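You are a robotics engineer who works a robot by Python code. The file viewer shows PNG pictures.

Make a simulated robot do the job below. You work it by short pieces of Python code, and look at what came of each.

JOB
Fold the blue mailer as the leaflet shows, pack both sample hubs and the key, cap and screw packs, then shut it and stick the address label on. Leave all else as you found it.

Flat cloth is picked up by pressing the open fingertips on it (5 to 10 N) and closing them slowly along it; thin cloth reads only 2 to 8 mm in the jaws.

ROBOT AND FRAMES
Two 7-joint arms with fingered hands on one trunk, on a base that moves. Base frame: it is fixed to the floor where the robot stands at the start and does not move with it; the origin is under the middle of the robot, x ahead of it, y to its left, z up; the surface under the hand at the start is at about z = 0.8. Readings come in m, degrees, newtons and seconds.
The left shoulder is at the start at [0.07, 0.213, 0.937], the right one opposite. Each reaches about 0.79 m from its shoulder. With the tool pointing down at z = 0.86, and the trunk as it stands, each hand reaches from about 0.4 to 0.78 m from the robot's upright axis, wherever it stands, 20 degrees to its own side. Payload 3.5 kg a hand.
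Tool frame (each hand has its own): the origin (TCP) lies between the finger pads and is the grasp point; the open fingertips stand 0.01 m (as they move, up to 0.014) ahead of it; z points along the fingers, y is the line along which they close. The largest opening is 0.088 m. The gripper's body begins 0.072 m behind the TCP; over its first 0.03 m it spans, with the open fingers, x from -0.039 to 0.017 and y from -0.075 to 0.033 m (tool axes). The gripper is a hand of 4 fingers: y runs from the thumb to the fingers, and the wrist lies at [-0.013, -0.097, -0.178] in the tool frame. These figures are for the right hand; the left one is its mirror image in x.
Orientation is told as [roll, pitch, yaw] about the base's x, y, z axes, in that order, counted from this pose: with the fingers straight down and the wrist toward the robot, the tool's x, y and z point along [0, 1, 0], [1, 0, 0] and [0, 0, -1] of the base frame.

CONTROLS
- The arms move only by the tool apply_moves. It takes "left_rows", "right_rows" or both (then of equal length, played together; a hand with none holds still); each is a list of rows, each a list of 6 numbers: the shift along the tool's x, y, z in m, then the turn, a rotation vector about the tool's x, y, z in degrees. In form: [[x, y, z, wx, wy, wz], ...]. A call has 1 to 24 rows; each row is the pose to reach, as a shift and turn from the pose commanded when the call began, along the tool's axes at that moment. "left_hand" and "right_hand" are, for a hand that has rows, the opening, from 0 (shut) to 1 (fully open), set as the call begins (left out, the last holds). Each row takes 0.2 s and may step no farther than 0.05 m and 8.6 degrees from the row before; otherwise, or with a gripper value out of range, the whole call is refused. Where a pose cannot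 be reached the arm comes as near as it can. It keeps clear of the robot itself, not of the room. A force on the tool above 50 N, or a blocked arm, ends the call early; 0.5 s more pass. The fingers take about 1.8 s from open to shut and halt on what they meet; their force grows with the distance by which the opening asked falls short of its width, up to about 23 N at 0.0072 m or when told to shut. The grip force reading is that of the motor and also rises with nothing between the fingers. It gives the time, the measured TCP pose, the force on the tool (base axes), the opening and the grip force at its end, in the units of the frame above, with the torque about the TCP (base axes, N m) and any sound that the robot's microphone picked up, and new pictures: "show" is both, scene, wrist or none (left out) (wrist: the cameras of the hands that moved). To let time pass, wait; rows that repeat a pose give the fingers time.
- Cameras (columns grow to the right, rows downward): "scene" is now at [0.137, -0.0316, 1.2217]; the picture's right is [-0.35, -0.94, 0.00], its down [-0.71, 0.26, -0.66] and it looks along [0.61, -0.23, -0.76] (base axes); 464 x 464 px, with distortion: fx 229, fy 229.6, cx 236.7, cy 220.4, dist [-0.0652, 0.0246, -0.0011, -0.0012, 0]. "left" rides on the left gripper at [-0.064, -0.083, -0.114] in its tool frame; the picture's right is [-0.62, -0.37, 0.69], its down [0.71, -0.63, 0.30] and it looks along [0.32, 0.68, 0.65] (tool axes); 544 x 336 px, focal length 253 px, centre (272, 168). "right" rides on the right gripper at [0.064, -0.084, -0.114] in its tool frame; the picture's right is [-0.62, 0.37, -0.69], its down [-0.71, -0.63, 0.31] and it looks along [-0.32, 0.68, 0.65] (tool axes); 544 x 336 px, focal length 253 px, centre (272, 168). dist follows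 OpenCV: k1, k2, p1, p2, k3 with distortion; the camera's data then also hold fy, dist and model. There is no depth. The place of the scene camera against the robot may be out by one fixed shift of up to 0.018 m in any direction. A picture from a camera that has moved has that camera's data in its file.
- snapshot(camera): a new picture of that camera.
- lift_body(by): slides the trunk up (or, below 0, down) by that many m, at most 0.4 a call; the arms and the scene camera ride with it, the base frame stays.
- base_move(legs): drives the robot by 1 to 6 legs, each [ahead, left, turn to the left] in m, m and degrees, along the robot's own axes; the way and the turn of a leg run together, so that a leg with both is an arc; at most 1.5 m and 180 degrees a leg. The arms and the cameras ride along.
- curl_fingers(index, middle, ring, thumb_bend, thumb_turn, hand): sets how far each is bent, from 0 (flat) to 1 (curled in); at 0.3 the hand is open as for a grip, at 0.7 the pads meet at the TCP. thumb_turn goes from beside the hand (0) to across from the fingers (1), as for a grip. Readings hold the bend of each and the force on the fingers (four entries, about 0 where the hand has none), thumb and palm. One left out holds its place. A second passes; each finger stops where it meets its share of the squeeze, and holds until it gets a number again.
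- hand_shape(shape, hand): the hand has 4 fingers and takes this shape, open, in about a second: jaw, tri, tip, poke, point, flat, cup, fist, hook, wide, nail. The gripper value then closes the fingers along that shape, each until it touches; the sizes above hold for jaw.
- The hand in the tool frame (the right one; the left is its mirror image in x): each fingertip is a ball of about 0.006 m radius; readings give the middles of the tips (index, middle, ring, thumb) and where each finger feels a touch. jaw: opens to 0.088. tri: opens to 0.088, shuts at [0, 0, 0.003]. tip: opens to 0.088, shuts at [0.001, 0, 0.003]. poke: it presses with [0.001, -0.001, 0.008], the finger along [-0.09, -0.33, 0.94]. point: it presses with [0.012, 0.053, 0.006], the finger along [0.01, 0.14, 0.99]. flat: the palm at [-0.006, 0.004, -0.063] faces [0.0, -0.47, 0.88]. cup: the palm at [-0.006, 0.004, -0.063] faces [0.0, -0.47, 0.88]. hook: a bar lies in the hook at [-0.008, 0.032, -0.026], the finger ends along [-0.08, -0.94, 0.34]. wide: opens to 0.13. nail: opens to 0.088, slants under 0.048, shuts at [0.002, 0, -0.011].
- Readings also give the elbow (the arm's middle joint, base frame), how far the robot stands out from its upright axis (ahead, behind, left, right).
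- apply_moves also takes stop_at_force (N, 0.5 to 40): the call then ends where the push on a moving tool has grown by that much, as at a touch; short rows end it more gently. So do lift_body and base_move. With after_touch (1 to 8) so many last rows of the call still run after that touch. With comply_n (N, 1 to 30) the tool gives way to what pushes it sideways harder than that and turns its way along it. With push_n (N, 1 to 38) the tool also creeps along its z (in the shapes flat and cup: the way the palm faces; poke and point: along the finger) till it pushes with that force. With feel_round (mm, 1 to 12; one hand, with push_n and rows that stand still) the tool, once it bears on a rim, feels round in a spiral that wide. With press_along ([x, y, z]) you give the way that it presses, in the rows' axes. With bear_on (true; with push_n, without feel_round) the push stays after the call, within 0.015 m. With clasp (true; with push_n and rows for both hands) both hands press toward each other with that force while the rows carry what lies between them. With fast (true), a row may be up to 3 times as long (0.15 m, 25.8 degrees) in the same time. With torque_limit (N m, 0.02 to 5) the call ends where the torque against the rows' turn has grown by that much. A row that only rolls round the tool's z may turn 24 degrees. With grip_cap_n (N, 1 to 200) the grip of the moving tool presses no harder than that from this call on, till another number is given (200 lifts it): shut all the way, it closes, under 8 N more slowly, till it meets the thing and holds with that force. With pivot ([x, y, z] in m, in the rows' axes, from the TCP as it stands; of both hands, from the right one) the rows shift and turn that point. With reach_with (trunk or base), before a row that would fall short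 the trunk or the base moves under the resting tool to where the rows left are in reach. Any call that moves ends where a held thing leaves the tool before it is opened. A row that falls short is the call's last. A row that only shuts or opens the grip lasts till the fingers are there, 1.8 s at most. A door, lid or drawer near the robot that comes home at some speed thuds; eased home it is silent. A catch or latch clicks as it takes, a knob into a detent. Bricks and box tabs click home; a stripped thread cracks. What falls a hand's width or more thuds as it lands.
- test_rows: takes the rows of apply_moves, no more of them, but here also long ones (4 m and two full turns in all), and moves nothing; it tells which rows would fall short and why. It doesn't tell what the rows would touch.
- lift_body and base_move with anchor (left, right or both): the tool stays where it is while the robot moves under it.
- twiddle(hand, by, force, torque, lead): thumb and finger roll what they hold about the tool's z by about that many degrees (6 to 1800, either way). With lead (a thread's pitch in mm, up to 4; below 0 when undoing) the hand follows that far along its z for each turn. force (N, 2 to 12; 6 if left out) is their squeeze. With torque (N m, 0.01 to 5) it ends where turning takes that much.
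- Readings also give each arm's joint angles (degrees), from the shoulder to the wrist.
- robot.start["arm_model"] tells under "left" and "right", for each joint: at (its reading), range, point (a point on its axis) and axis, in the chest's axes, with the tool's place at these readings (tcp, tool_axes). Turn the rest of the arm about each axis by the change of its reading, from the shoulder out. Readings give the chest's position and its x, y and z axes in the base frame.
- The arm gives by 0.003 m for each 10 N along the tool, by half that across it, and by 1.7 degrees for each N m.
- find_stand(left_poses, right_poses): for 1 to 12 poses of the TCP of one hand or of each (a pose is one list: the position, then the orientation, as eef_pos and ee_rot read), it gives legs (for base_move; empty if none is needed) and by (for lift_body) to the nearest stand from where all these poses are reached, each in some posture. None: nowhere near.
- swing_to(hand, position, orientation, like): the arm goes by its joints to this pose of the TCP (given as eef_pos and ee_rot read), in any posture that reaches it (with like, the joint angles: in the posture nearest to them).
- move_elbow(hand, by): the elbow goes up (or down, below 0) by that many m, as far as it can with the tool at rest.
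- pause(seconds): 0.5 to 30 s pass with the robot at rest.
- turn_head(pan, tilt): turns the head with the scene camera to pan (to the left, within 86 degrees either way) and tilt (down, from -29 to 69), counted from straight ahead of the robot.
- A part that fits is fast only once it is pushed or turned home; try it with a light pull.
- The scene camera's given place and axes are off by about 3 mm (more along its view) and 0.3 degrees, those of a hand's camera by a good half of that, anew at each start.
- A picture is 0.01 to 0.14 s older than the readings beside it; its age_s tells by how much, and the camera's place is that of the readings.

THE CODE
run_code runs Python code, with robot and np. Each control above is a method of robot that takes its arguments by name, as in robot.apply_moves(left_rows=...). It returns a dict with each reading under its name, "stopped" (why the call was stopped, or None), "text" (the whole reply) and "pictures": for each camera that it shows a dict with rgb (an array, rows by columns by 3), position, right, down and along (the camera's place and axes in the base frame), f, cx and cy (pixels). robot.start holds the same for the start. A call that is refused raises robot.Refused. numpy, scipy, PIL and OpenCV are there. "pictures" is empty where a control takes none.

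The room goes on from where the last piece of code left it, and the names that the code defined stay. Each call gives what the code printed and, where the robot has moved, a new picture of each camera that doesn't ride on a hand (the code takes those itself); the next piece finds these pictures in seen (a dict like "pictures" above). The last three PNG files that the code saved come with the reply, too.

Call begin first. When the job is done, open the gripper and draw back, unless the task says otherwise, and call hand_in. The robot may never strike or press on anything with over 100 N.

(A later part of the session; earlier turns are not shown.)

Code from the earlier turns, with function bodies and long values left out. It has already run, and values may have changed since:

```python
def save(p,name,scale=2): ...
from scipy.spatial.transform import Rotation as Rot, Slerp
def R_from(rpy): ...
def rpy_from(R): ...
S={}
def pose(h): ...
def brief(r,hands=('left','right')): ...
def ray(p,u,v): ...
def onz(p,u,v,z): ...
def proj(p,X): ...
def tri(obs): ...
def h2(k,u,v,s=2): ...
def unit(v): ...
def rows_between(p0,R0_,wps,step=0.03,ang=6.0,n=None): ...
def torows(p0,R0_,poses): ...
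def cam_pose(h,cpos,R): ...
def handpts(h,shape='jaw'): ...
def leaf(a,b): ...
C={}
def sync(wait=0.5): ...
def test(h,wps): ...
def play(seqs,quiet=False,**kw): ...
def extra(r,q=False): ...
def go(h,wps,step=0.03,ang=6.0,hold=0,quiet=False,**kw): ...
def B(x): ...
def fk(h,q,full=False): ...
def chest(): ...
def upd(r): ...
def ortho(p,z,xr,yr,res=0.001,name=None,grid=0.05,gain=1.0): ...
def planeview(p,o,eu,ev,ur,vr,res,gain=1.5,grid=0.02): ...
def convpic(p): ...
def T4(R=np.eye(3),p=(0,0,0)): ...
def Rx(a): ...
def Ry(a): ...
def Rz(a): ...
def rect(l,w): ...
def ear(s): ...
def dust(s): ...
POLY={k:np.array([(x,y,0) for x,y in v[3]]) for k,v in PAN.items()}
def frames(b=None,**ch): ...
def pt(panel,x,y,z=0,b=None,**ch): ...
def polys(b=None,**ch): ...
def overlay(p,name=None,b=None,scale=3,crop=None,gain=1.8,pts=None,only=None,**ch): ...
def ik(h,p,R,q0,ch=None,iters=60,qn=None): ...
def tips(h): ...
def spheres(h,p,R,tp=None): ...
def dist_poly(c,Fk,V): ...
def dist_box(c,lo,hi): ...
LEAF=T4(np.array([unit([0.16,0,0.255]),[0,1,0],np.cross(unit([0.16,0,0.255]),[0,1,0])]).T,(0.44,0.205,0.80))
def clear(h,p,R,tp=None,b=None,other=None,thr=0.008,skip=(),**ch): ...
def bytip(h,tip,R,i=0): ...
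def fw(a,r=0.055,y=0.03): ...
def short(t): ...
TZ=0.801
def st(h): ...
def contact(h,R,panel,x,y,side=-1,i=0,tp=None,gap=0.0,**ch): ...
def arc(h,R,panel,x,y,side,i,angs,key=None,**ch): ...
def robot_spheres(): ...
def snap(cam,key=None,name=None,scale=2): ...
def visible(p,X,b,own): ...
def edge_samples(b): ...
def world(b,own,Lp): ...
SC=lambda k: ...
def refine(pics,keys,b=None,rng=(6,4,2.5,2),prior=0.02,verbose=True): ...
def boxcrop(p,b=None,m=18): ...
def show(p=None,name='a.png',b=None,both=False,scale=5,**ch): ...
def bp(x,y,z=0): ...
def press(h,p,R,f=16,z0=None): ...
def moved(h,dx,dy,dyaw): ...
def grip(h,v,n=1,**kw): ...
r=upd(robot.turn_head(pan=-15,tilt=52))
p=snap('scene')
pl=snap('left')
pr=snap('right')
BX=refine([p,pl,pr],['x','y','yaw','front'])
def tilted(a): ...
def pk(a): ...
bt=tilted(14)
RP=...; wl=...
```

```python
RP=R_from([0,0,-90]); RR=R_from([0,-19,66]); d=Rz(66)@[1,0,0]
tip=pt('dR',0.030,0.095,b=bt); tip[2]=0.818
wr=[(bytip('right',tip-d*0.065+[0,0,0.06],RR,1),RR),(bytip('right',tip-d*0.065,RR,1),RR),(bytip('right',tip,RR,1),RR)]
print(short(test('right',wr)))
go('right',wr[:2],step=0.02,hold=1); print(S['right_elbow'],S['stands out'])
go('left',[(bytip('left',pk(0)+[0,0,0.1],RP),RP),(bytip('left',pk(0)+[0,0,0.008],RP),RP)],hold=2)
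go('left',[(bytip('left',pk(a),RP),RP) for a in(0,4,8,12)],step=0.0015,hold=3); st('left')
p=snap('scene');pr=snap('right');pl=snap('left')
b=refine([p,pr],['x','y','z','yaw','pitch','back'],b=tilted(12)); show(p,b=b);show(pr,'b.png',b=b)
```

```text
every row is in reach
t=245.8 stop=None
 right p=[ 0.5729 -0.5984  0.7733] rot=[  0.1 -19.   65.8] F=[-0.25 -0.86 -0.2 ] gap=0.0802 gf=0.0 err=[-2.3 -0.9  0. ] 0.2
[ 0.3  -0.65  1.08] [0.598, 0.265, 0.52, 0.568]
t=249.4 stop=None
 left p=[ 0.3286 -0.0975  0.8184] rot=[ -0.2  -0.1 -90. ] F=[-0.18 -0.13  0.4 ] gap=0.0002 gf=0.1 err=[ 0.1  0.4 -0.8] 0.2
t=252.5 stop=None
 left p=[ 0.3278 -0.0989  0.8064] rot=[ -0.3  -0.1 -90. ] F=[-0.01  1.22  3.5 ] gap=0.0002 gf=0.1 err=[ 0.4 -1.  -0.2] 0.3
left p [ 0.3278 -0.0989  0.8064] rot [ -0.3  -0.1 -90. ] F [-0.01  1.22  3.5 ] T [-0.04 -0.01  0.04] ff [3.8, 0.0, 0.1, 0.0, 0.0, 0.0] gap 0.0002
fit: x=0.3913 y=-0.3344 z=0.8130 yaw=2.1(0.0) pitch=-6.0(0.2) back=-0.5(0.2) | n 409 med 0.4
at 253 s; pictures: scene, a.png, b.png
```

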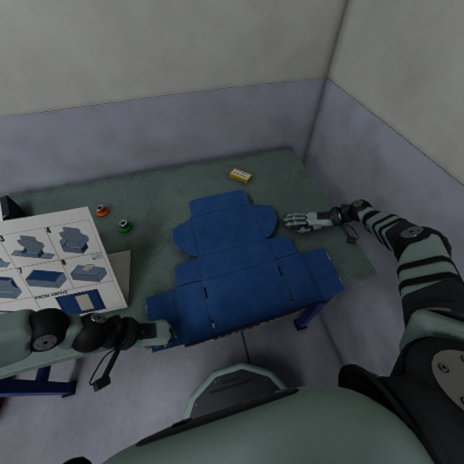

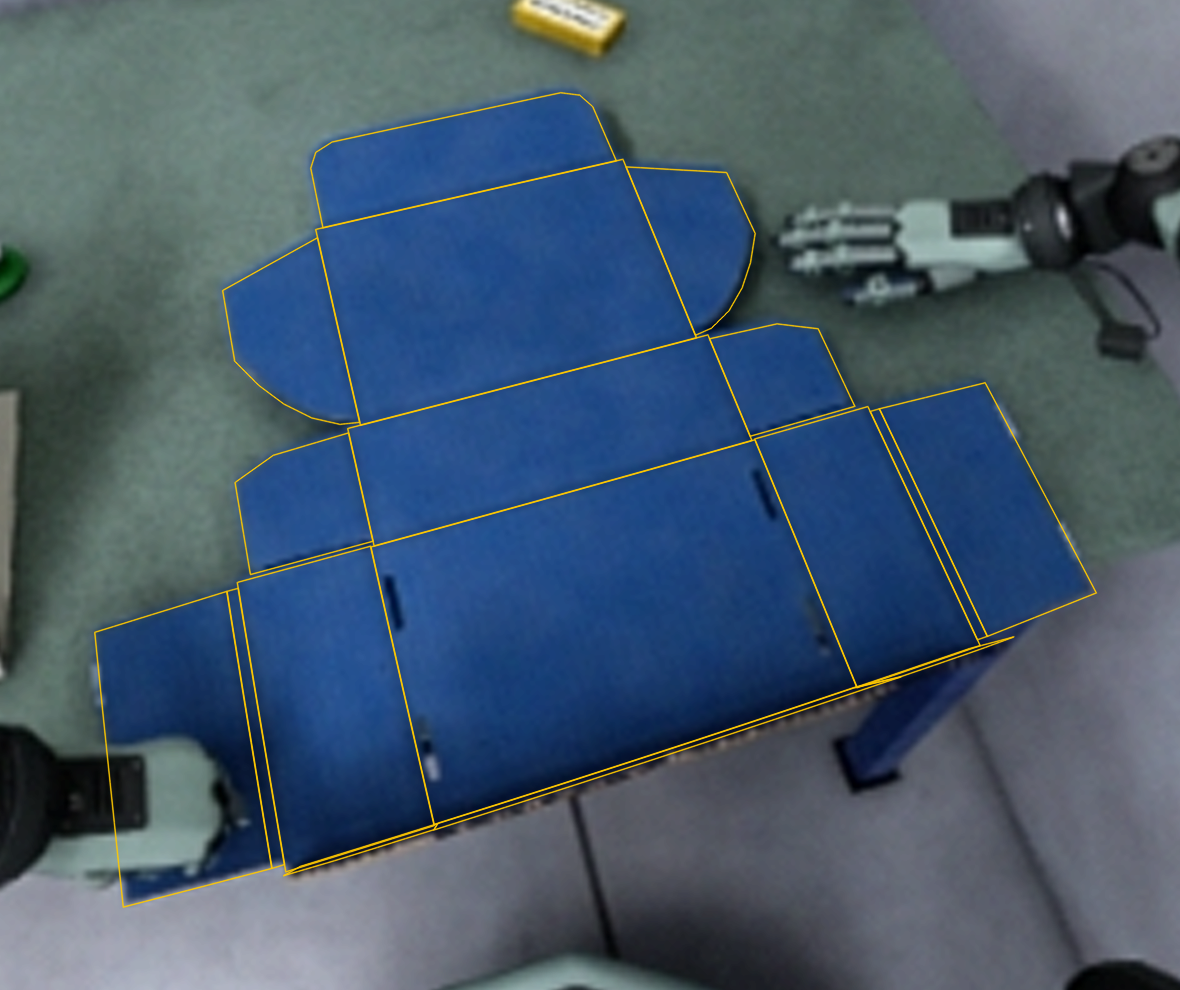

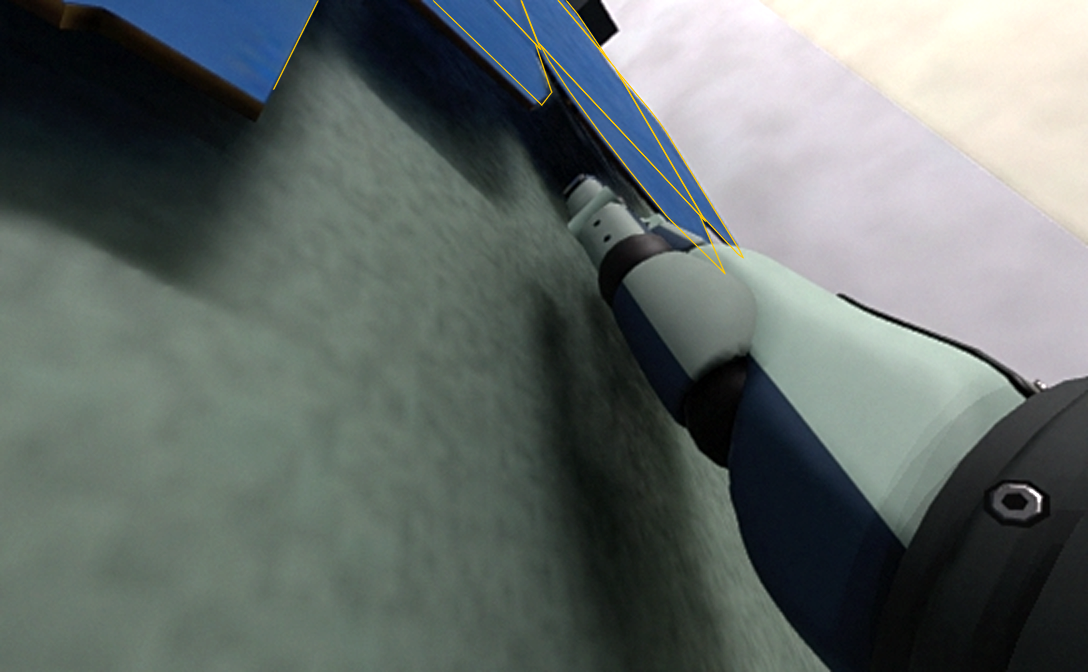

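```python
go('left',(C['left'][0]+[0,0,-0.0025],RP),step=0.001,hold=3); 
p=snap('scene');pr=snap('right')
b=refine([p,pr],['x','y','z','yaw','pitch','back'],b=tilted(11)); 
print(pt('dR',0.068,0.065,b=b),pt('dR',0.068,0.119,b=b),clear('right',*wr[2],b=b,thr=0.02))
go('right',wr[2],step=0.008,hold=2); st('right');st('left')
p=snap('scene');pr=snap('right');show(p,b=b);show(pr,'b.png',b=b)
```

```text
t=254.2 stop=None
 left p=[ 0.3283 -0.0999  0.8051] rot=[ -0.2  -0.1 -90. ] F=[0.93 0.47 5.1 ] gap=0.0002 gf=0.0 err=[ 0.9 -2.   1. ] 0.2
fit: x=0.3914 y=-0.3349 z=0.8125 yaw=2.0(0.0) pitch=-10.8(0.2) back=-2.1(0.3) | n 372 med 0.52
[ 0.6134 -0.5063  0.8484] [ 0.6668 -0.5045  0.8566] iR:cam 15 | dR:index -2,middle 3,ring 6 | table:middle_tip 11,index_tip 11,ring_tip 12
t=256.6 stop=None
 right p=[ 0.5993 -0.5404  0.7736] rot=[  0.1 -19.   65.8] F=[-1.3   0.48  0.4 ] gap=0.0802 gf=0.2 err=[-2.3 -2.2  0.3] 0.2
right p [ 0.5993 -0.5404  0.7736] rot [  0.1 -19.   65.8] F [-1.3   0.48  0.4 ] T [ 0.   -0.02  0.03] ff [0.1, 0.0, 0.1, 0.0, 0.1, 0.1] gap 0.0802
left p [ 0.3279 -0.0995  0.8049] rot [ -0.2  -0.1 -90. ] F [-0.26  0.87  3.5 ] T [-0.   -0.04  0.  ] ff [4.1, 0.0, 0.0, 0.1, 0.0, 0.0] gap 0.0002
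at 257 s; pictures: scene, a.png, b.png
```

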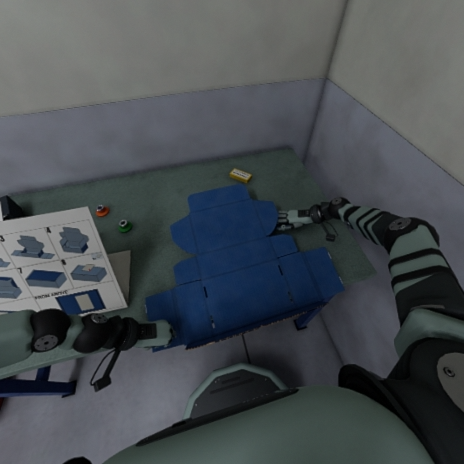

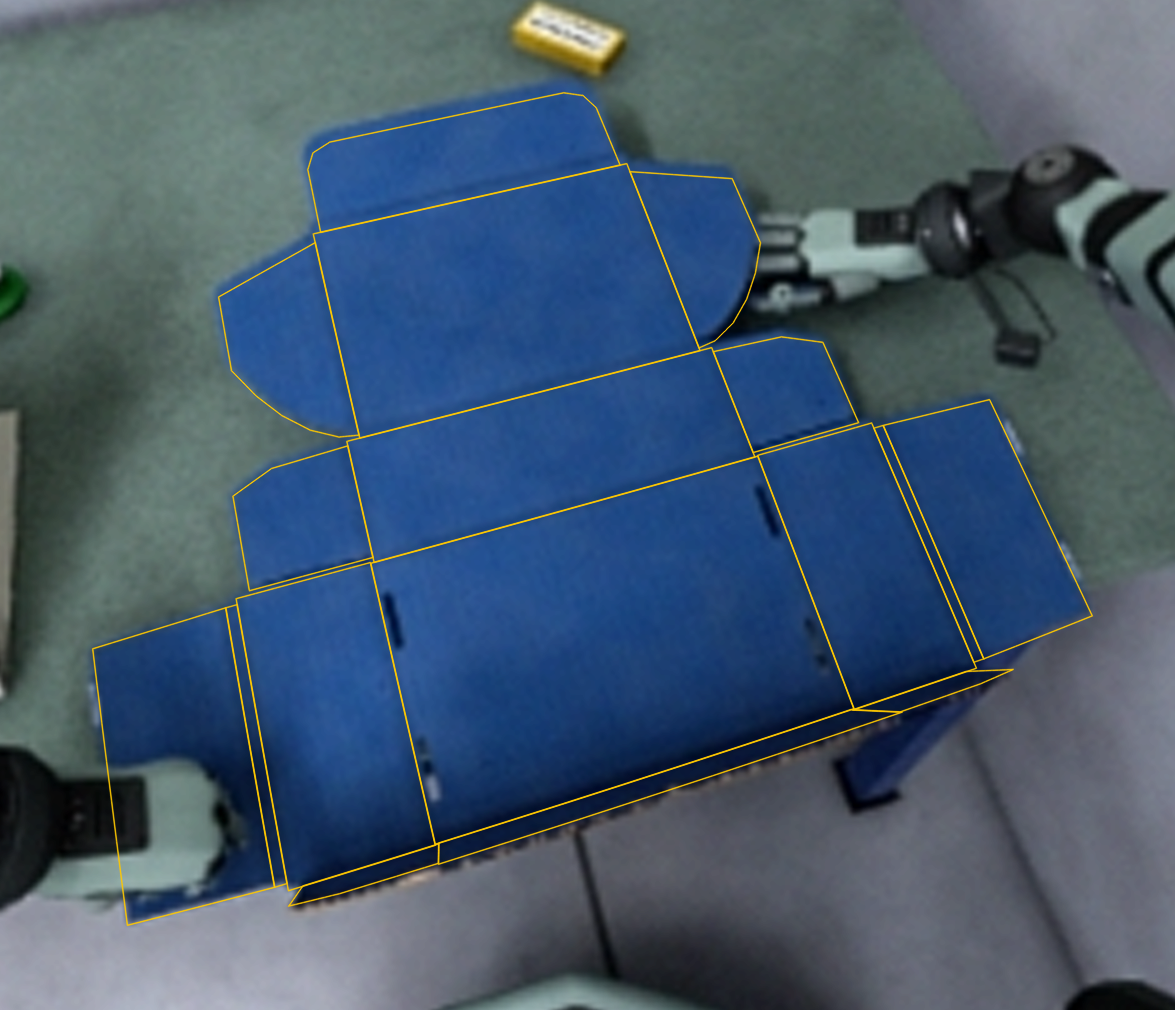

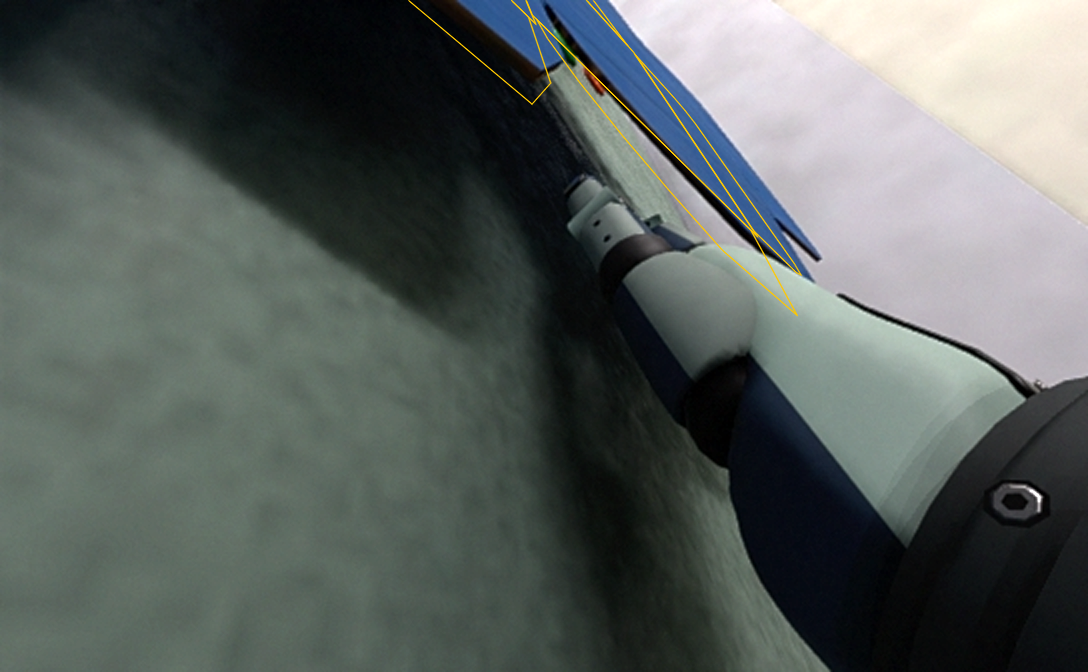

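```python
go('left',(C['left'][0]+[0,0,0.012],RP),step=0.0015,hold=1,quiet=True)
go('left',(C['left'][0]+[0.03,0,0.12],RP),quiet=True)
r=upd(robot.hand_shape(shape='jaw',hand='left')); r=upd(robot.pause(seconds=0.5))
p=snap('scene');pr=snap('right')
b=refine([p],['x','y','z','yaw','pitch','roll','back'],b=tilted(8)); show(p,b=b); st('right')
BX.update(x=b['x'],y=b['y'],yaw=b['yaw'])
for yaw in(-60,-70,-80):
    RL=R_from([0,0,yaw])@Rx(-1.2); pL=bp(0.018,-0.02,0.0095)
    print(yaw,short(test('left',[(pL+[0,0,0.13],RL),(pL,RL)])),clear('left',pL,RL,back=85,lid=10,thr=0.015,skip=('base','table')))
```

```text
fit: x=0.3874 y=-0.3362 z=0.8160 yaw=2.5(0.1) pitch=-5.4(0.3) roll=0.9(0.3) back=2.8(0.4) | n 338 med 0.25
right p [ 0.5994 -0.5404  0.7732] rot [  0.1 -19.   65.8] F [ 1.02 -0.02 -0.5 ] T [0.01 0.04 0.  ] ff [0.2, 0.3, 0.1, 0.1, 0.0, 0.0] gap 0.0002
-60 every row is in reach back:ring_tip 9,ring 9
-70 every row is in reach 
-80 every row is in reach
at 263 s; pictures: scene, a.png
```

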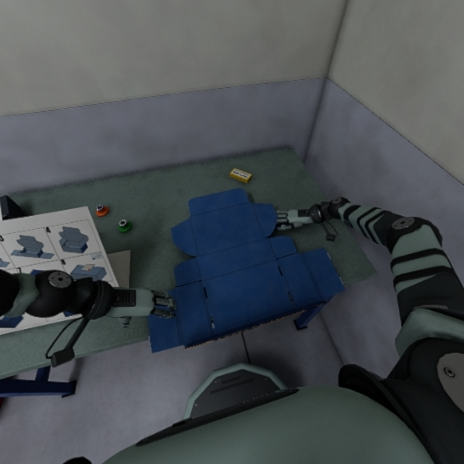

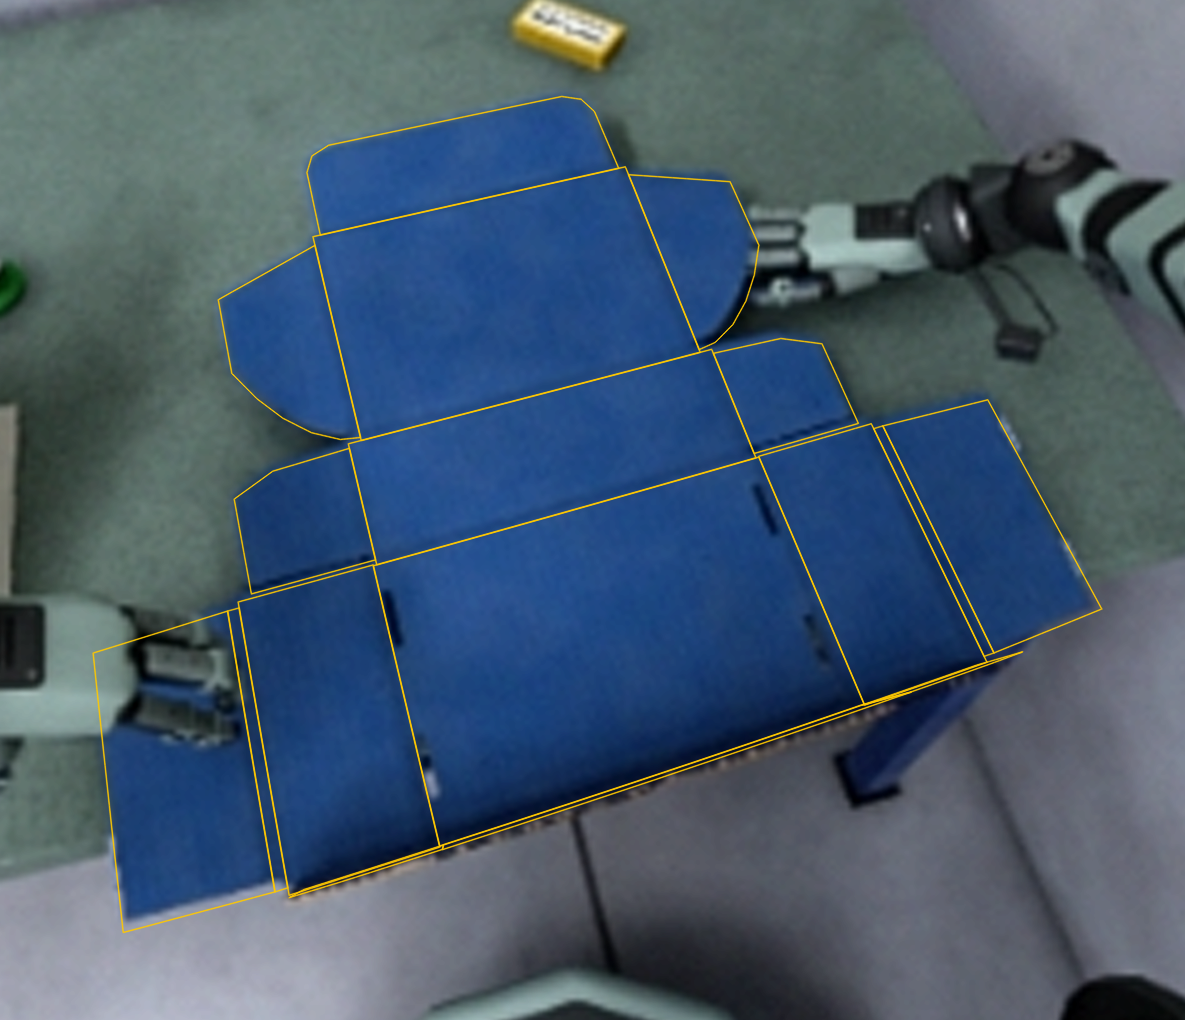

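```python
BX.update(x=0.394,y=-0.337,yaw=2.2)
RL=R_from([0,0,-72])@Rx(-1.2); pL=bp(0.020,-0.02,0.0095)
go('left',[(pL+[0,0,0.13],RL),(pL+[0,0,0.025],RL)],quiet=True)
go('left',(pL+[0,0,0.008],RL),step=0.004,quiet=True)
press('left',pL,RL,20); st('right')
p=snap('scene');pr=snap('right');pl=snap('left');BX.update(back=10,lid=4)
BX=refine([p,pl,pr],['x','y','yaw','front','back','lid','dR']); show(p);show(pr,'b.png'); print(tips('right'))
```

```text
left p [ 0.4142 -0.3563  0.8119] rot [  0.1  -1.8 -71.9] F [-0.35  5.93 18.4 ] T [-0.07 -0.12  0.02] ff [0.1, 10.8, 0.0, 0.0, 7.5, 0.1] gap 0.0797
right p [ 0.6    -0.5405  0.7746] rot [  0.1 -19.   65.7] F [ 0.67 -0.9  -1.7 ] T [ 0.05  0.06 -0.04] ff [0.1, 1.2, 0.0, 0.0, 0.0, 0.0] gap 0.0
fit: x=0.3916 y=-0.3322 yaw=2.7(0.0) front=83.7(0.2) back=7.6(0.3) lid=2.1(0.4) dR=14.0(0.9) | n 456 med 0.24
[[ 0.0093  0.0814 -0.0191]
 [-0.0093  0.0888 -0.0162]
 [-0.0285  0.0824 -0.02  ]
 [ 0.0338  0.0477 -0.0406]]
at 274 s; pictures: scene, a.png, b.png
```

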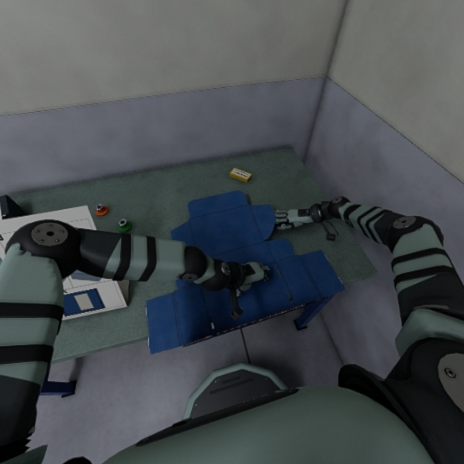

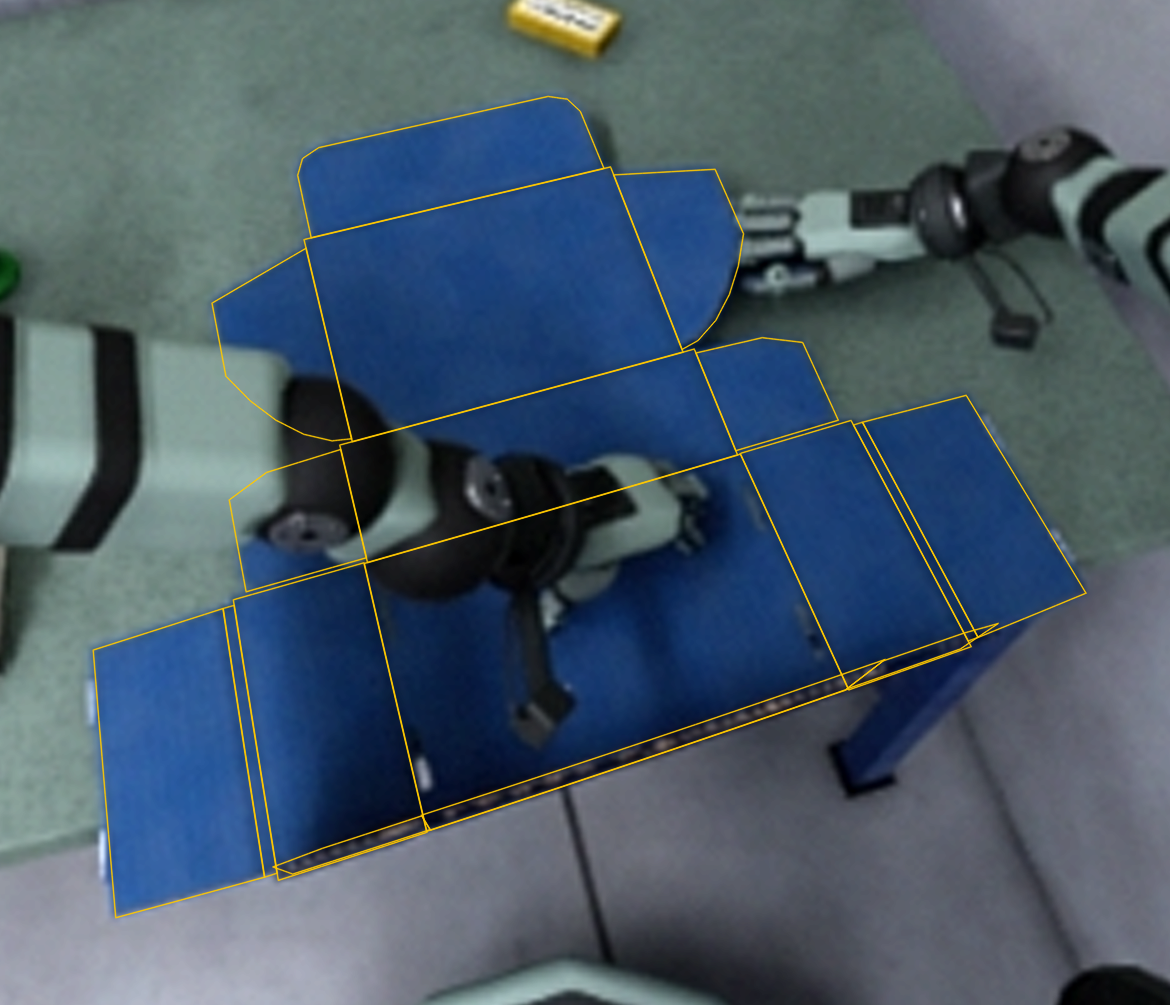

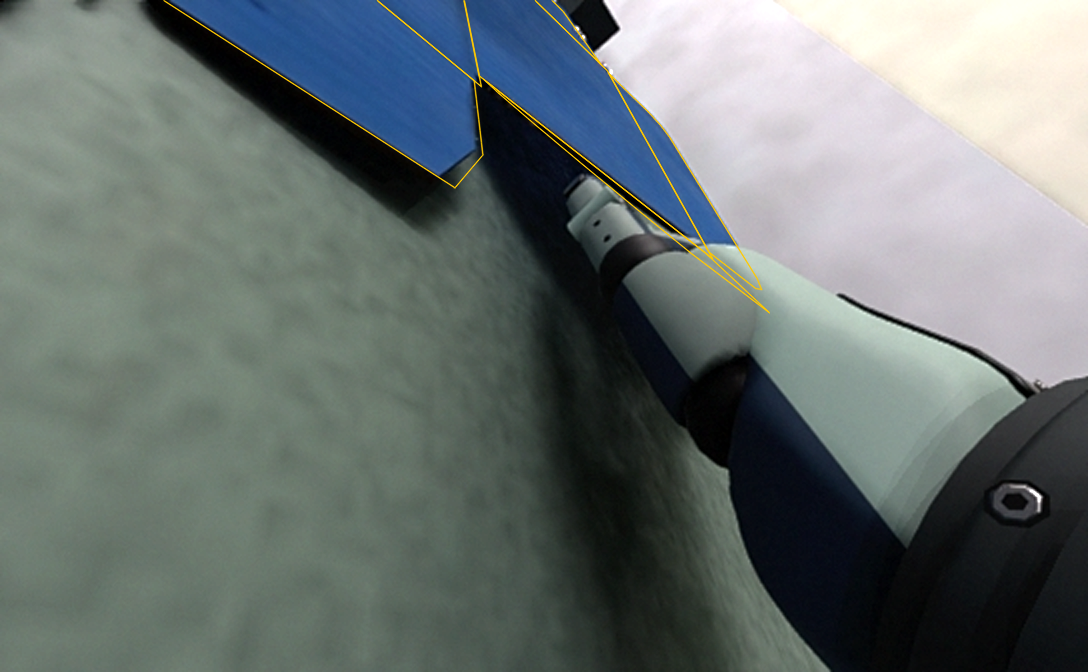

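```python
from scipy.optimize import minimize
def shoulder(h):
    cp,cR=chest(); return cp+cR@np.array([0.068,0.213 if h=='left' else -0.213,0])
def env_d(c,r,b,skip=(),other=None):
    F=frames(b);D=[dist_poly(c,F[k],POLY[k])-r-0.00075 for k in POLY if k not in skip]
    D.append(dist_box(c,(0.356,-0.745,TZ-0.5),(1.045,0.62,TZ))-r-0.002 if True else 0)
    D.append(dist_poly(c,LEAF,np.array([(0,-0.215,0),(0.305,-0.215,0),(0.305,0.215,0),(0,0.215,0)]))-r-0.015)
    D.append(np.minimum(c[:,1]+0.84,1.06-c[:,0])-r-0.015)
    if other is not None: D.append((np.linalg.norm(c[:,None]-other[0][None],axis=2)-other[1][None]).min(1)-r-0.012)
    return np.array(D)
def signed(c,F,k,side):
    q=(c-F[k][:3,3])@F[k][:3,:3]; ins=dist_poly(c-np.outer(q[:,2],F[k][:3,2]),F[k],POLY[k])<1e-6
    return np.where(ins,side*q[:,2],1.0)
def optR(h,tip,b,Rref,i=0,tp=None,m=0.005,sides={},other=None,wref=1.0,reach=(0.27,0.545),free=None,Rinit=None):
    tp=tips(h) if tp is None else np.array(tp)
    cl,r,nm=spheres(h,np.zeros(3),np.eye(3),tp); dt=np.linalg.norm(cl-tp[i],axis=1)
    req=np.minimum(m,dt*0.12)-0.0005; F=frames(b); sh=shoulder(h)
    wl=np.array([0.013 if h=='left' else -0.013,-0.097,-0.178])
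    def cost(v):
        R=Rot.from_rotvec(v).as_matrix()@Rref; p=tip-R@tp[i]; c=p+cl@R.T
        D=env_d(c,r,b,other=other); e=(np.maximum(req-D,0)**2).sum()
        for k,s in sides.items(): 
            sd=signed(c,F,k,s); e+=(np.maximum(req+r-sd,0)**2*(sd>-0.05)).sum()
        d=np.linalg.norm(p+R@wl-sh); e+=max(d-reach[1],0)**2+max(reach[0]-d,0)**2
        return e*1e5+wref*(v@v)
    v0=np.zeros(3) if Rinit is None else Rot.from_matrix(Rinit@Rref.T).as_rotvec()
    s=minimize(cost,v0,method='Nelder-Mead',options=dict(xatol=2e-3,fatol=1e-3,initial_simplex=np.vstack([v0,v0+np.eye(3)*0.15])))
    R=Rot.from_rotvec(s.x).as_matrix()@Rref
    return tip-R@tp[i],R,s.fun
BX.update(x=0.393,y=-0.335,yaw=2.5)
oth=spheres('left',*pose('left'))[:2]
path=[];Rp=RR
for a in (14,20,28,38,50,62,74,84):
    b=dict(BX,back=a,lid=6,dR=0)
    p,R,c=optR('right',pt('lid',0.065 if a<30 else 0.055,-0.100,-0.00675,b=b),b,Rp,i=1,sides={'lid':-1,'dR':-1},other=oth); Rp=R
    path.append((p,R)); print(a,p,rpy_from(R).round(0),round(c,2),clear('right',p,R,b=b,thr=0.004))
print(short(test('right',path)))
```

```text
14 [ 0.6026 -0.4862  0.7698] [-25. -36.  82.] 924.57 iR:cam -4 | lid:middle -4,index -4,middle_tip 0 | dR:index -7,middle -7,ring -6 | table:cam -23,thumb -4,flange 3
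20 [ 0.6056 -0.484   0.7813] [-32. -38.  87.] 850.38 iR:cam 1 | lid:middle -4,index -4,middle_tip -0 | dR:middle -7,index -7,ring -7 | table:cam -23,thumb 1
28 [ 0.6065 -0.4755  0.7931] [-35. -45.  96.] 768.44 lid:index -4,middle -2,index_tip -0 | dR:index -8,ring -8,middle -7 | table:cam -23,wrist -6,flange 1
38 [ 0.5959 -0.4749  0.8075] [-41. -44. 105.] 622.09 eBR:thumb_tip -2,thumb -0 | lid:index -5,index_tip -2,middle -2 | dR:index -7,middle -6,ring -6 | table:cam -23,wrist 2
50 [ 0.6199 -0.4788  0.8576] [-61. -20. 133.] 397.48 lid:middle -1,middle_tip -0,ring 1 | dR:index -7,ring -6,middle -3 | table:cam 3
62 [ 0.6269 -0.438   0.929 ] [ -4.  17. 179.] 50.26 lid:ring -1,middle_tip -0,middle 0 | dR:index -1,index_tip 4
74 [ 0.6013 -0.4391  0.9396] [ -4.  17. 179.] 0.0 lid:middle_tip 0,middle 2
84 [ 0.5787 -0.4401  0.9441] [ -4.  17. 179.] 0.0 lid:middle_tip 0,middle 3
every row is in reach
at 277 s; pictures: scene
```

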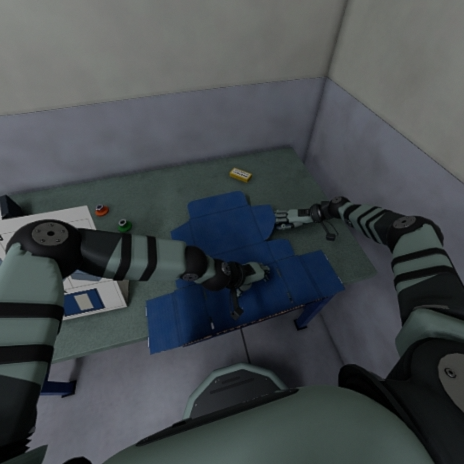

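```python
def Rh(yaw,pit,roll=0): return Rz(yaw)@Rx(roll)@R_from([0,pit,0])
path=[]
for a,yaw,pit,rl,x in ((12,70,-23,0,0.085),(18,74,-29,0,0.08),(25,78,-34,-3,0.075),(33,82,-38,-8,0.07),(42,86,-40,-15,0.065)):
    b=dict(BX,back=a,lid=6,dR=15); R=Rh(yaw,pit,rl)
    p=bytip('right',pt('lid',x,-0.097,-0.007,b=b),R,0); path.append((p,R))
    print(a,p,clear('right',p,R,b=b,thr=0.008))
print(short(test('right',path)))
```

```text
12 [ 0.618  -0.4882  0.7882] lid:index -7,middle -3,index_tip 0 | dR:palm -13,thumb -8,middle -8
18 [ 0.615  -0.4841  0.7958] lid:index -7,middle -0,index_tip 0 | dR:palm -12,index -8,thumb -6
25 [ 0.6121 -0.4807  0.8064] lid:index -6,index_tip 0,middle 2 | dR:index -7,thumb -6,palm -5
33 [ 0.6082 -0.4776  0.8193] lid:index -5,index_tip 0,middle 3 | dR:index -7,thumb_tip -6,thumb -5
42 [ 0.6027 -0.4757  0.8349] lid:index -4,index_tip 0,middle 5 | dR:index -7,thumb_tip -6,thumb -2
every row is in reach
at 279 s; pictures: scene
```

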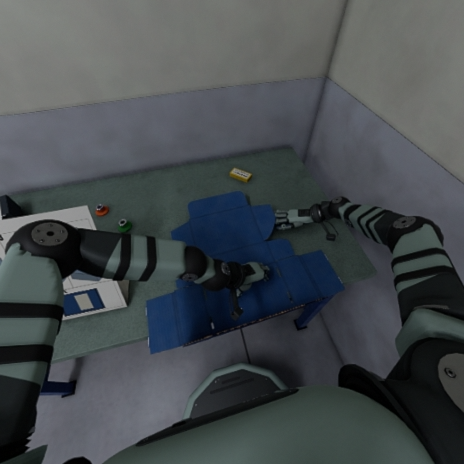

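```python
for w in path[:3]:
    go('right',w,step=0.006,ang=2,hold=2,quiet=True); st('right'); print('   L',S['left_contact_force'],S['left_finger forces'])
p=snap('scene');pr=snap('right');pl=snap('left');BX.update(back=25,lid=6,dR=25)
BX=refine([p,pl,pr],['x','y','yaw','back','lid','dR','eBR']); show(p,both=True);show(pr,'b.png')
```

```text
right p [ 0.6163 -0.488   0.7873] rot [ -0.1 -23.   69.9] F [ 0.96 -1.96 -3.7 ] T [-0.   -0.03  0.05] ff [0.0, 0.0, 0.1, 0.0, 3.1, 0.3] gap 0.0806
   L [-0.94  3.59 19.5 ] [0.0, 11.2, 0.1, 0.0, 8.0, 0.0]
right p [ 0.6137 -0.485   0.7941] rot [ -0.1 -28.9  74. ] F [ 1.89  0.23 -2.7 ] T [-0.06  0.06 -0.09] ff [0.1, 0.0, 0.0, 0.1, 2.7, 0.1] gap 0.0806
   L [ 0.17  3.59 19.6 ] [0.0, 10.2, 0.0, 0.0, 8.8, 0.1]
right p [ 0.6115 -0.4809  0.8056] rot [ -3.5 -33.7  79.9] F [ 1.4   0.15 -0.9 ] T [-0.05  0.04 -0.04] ff [0.0, 0.1, 0.2, 0.1, 2.6, 0.1] gap 0.0806
   L [-0.16  2.61 18.6 ] [0.0, 10.0, 0.0, 0.0, 8.9, 0.1]
fit: x=0.3921 y=-0.3337 yaw=2.8(0.0) back=31.7(0.2) lid=2.6(0.2) dR=17.1(0.2) eBR=-1.5(0.1) | n 536 med 0.26
at 290 s; pictures: scene, b.png
```

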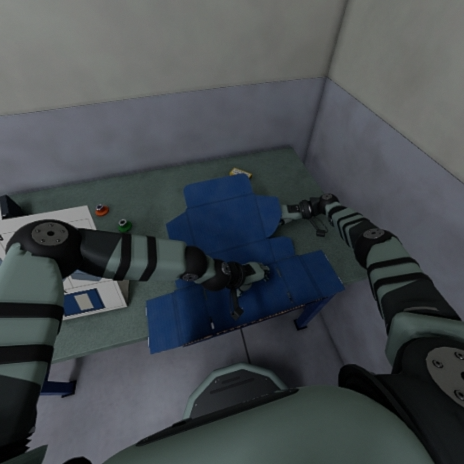

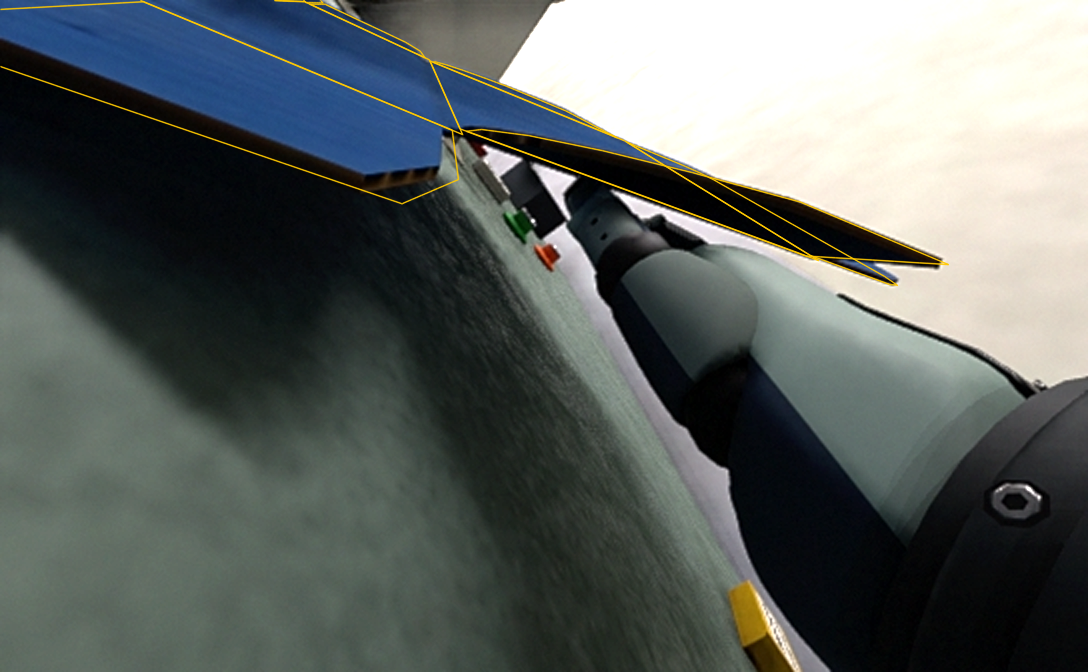

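```python
path=[]
for a,yaw,pit,rl,x,y in ((33,84,-36,-2,0.045,-0.105),(42,88,-37,0,0.04,-0.098),(52,92,-37,0,0.04,-0.098),(62,94,-36,0,0.04,-0.098),(72,95,-35,0,0.04,-0.098),(82,96,-34,0,0.04,-0.098)):
    b=dict(BX,back=a,lid=2,dR=6,eBR=0); R=Rh(yaw,pit,rl)
    p=bytip('right',pt('lid',x,y,-0.0085,b=b),R,3); path.append((p,R))
    print(a,p,clear('right',p,R,b=b,thr=0.008,other=pose('left')),'||',clear('left',*pose('left'),b=b,skip=('base','table'),thr=0.015))
print(short(test('right',path)))
```

```text
33 [ 0.614  -0.4477  0.8033] lid:index -1,thumb_tip 2,thumb 3 | dR:index 0,thumb 3,thumb_tip 4 || 
42 [ 0.5984 -0.4379  0.8142] lid:thumb_tip 2,thumb 4,index 4 | dR:thumb 6,index 8 || 
52 [ 0.5852 -0.4363  0.8291] lid:thumb_tip 2,thumb 4 | dR:thumb 6 || 
62 [ 0.5693 -0.4369  0.8415] lid:thumb_tip 2,thumb 4 | dR:thumb 6 || 
72 [ 0.5512 -0.4383  0.8509] lid:thumb_tip 2,thumb 4 | dR:thumb 6 || 
82 [ 0.5319 -0.4397  0.857 ] lid:thumb_tip 2,thumb 4 | dR:thumb 6 || back:ring_tip 15,ring 15
right hand would fall short: row 1 (row 1: the arm is stretched; short by 0.009 m and 2.0 degrees; another posture of the arm reaches the last pose; with reach_with the robot looks for a place from which the rows are in reach)
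at 292 s; pictures: scene
```

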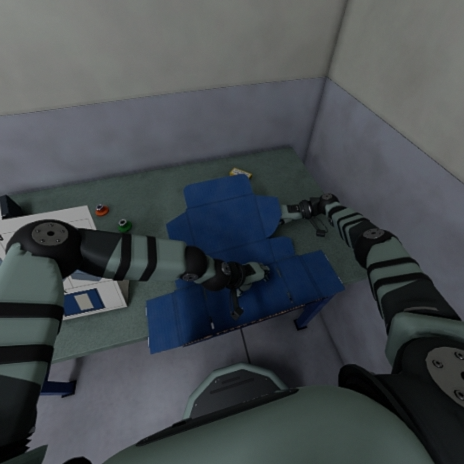

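```python
print(short(test('right',path[1:])))
for w in path[1:]:
    go('right',w,step=0.006,ang=2,hold=1,quiet=True); st('right'); print('   L',S['left_contact_force'],S['left_finger forces'])
r=upd(robot.pause(seconds=0.5))
p=snap('scene');pr=snap('right');pl=snap('left');BX.update(back=80,lid=2,dR=6)
BX=refine([p,pl,pr],['x','y','yaw','back','lid','dR','eBR']); show(p,both=True);show(pr,'b.png')
```

```text
every row is in reach
right p [ 0.5956 -0.441   0.8157] rot [  0.5 -38.   87.7] F [ 3.87 -8.05 -1.5 ] T [0.6  0.21 0.2 ] ff [0.1, 0.0, 0.1, 0.0, 10.8, 0.0] gap 0.0806
   L [-2.    7.26 21.7 ] [0.0, 14.8, 0.0, 0.1, 6.7, 0.1]
right p [ 0.5827 -0.4391  0.8298] rot [  0.5 -37.5  91.7] F [ 2.91 -5.48 -0.8 ] T [0.28 0.18 0.14] ff [0.1, 0.0, 0.0, 0.0, 6.7, 0.1] gap 0.0806
   L [-2.17  1.34 17.2 ] [0.1, 8.0, 0.0, 0.0, 9.4, 0.0]
right p [ 0.5673 -0.439   0.842 ] rot [  0.3 -36.7  93.8] F [ 2.11 -3.89 -1.3 ] T [0.26 0.16 0.13] ff [0.1, 0.0, 0.1, 0.1, 5.4, 0.0] gap 0.0806
   L [ 0.32 -2.38 16.2 ] [0.1, 10.4, 0.0, 0.1, 7.3, 0.0]
right p [ 0.5472 -0.4389  0.8501] rot [  0.2 -35.   94.9] F [ 1.59 -0.94 -0.3 ] T [ 0.03  0.12 -0.01] ff [0.0, 0.0, 0.0, 0.0, 1.8, 0.0] gap 0.0806
   L [-0.83 -2.18 16.3 ] [0.0, 10.1, 0.0, 0.0, 6.9, 0.0]
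right p [ 0.5291 -0.4396  0.8576] rot [  0.2 -34.   96. ] F [ 1.67 -0.82 -0.8 ] T [ 0.06  0.12 -0.02] ff [0.0, 0.0, 0.0, 0.0, 2.0, 0.0] gap 0.0806
   L [ 0.27 -2.08 18.1 ] [0.0, 8.3, 0.1, 0.0, 9.6, 0.1]
fit: x=0.3848 y=-0.3273 yaw=7.4(0.1) back=81.2(0.2) lid=-4.1(0.3) dR=17.3(0.3) eBR=0.2(0.2) | n 596 med 0.64
at 306 s; pictures: scene, b.png
```

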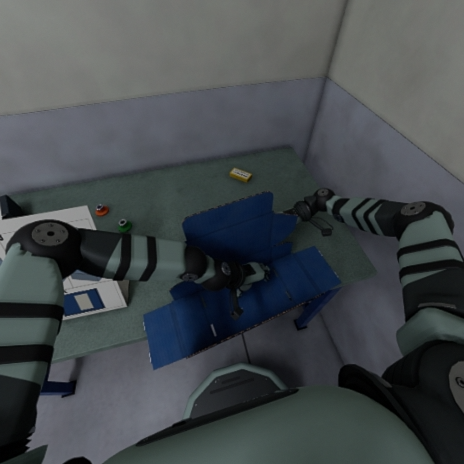

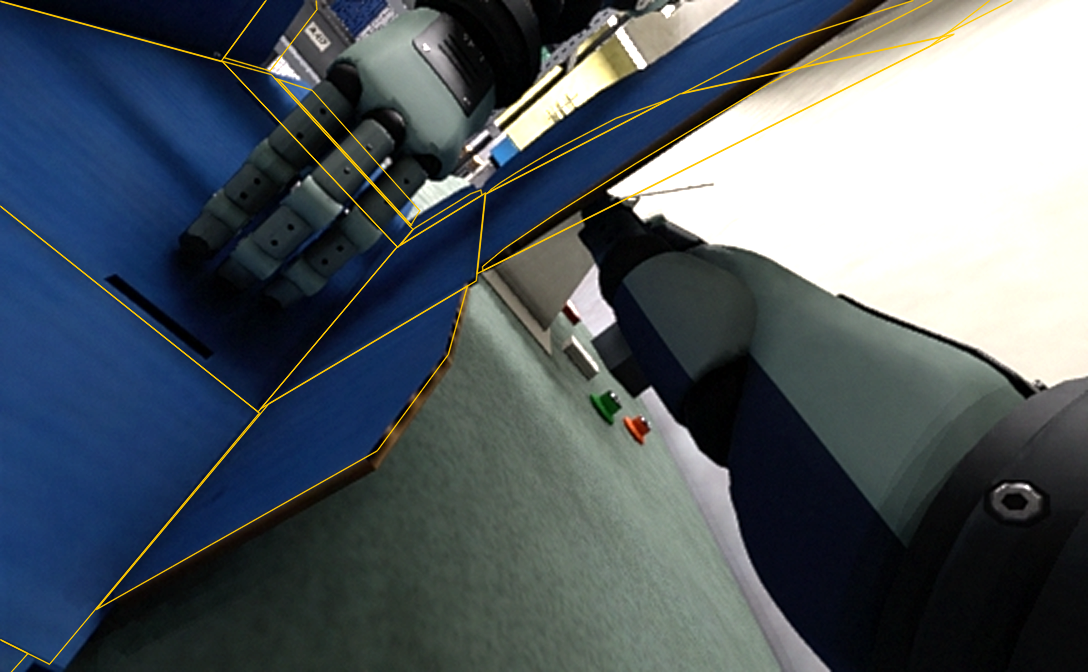

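```python
BX.update(lid=1,dR=8)
back=[]
for a in (72,62,52,44):
    b=dict(BX,back=a); R=Rh(96,-35,0)
    back.append((bytip('right',pt('lid',0.04,-0.098,-0.0085,b=b),R,3),R))
print(short(test('right',back)))
go('right',back,step=0.008,hold=1); st('right')
p0,R=C['right']
go('right',[(p0+[0.005,-0.07,-0.005],R),(p0+[-0.01,-0.12,0.0],Rh(75,-30)),(np.array([0.50,-0.60,0.98]),Rh(60,-15))],quiet=True)
go('left',(C['left'][0]+[0,0,0.012],C['left'][1]),step=0.004,quiet=True)
p=snap('scene');pr=snap('right');pl=snap('left');BX.update(back=52)
BX=refine([p,pl,pr],['x','y','yaw','back','lid','dR','front']); show(p,both=True,scale=4);show(pr,'b.png')
```

```text
right hand would fall short: row 4 (row 4: the arm is stretched; short by 0.004 m and 0.0 degrees; the last pose is in reach with the trunk moved by -0.15 m; with reach_with the robot looks for a place from which the rows are in reach)
t=311.4 stop=None
 right p=[ 0.5874 -0.4168  0.8174] rot=[  0.  -35.2  96. ] F=[ 0.01 -0.61 -0.6 ] gap=0.0806 gf=0.1 err=[-3.8  0.7  1.5] 0.2
  >> right hand out of reach, approached as far as the arm can: row 12 (row 12: the arm is stretched; short by 0.003 m and 0.0 degrees)
right p [ 0.5874 -0.4168  0.8174] rot [  0.  -35.2  96. ] F [ 0.01 -0.61 -0.6 ] T [0.02 0.03 0.04] ff [0.1, 0.0, 0.0, 0.1, 0.1, 0.0] gap 0.0806
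  >> right hand out of reach, approached as far as the arm can: row 1 (row 1: the arm is stretched; short by 0.02 m and 0.0 degrees)
fit: x=0.3834 y=-0.3279 yaw=8.5(0.0) back=54.7(0.1) lid=-2.2(0.2) dR=9.9(0.1) front=83.5(0.2) | n 582 med 0.4
at 314 s; pictures: scene, a.png, b.png
```

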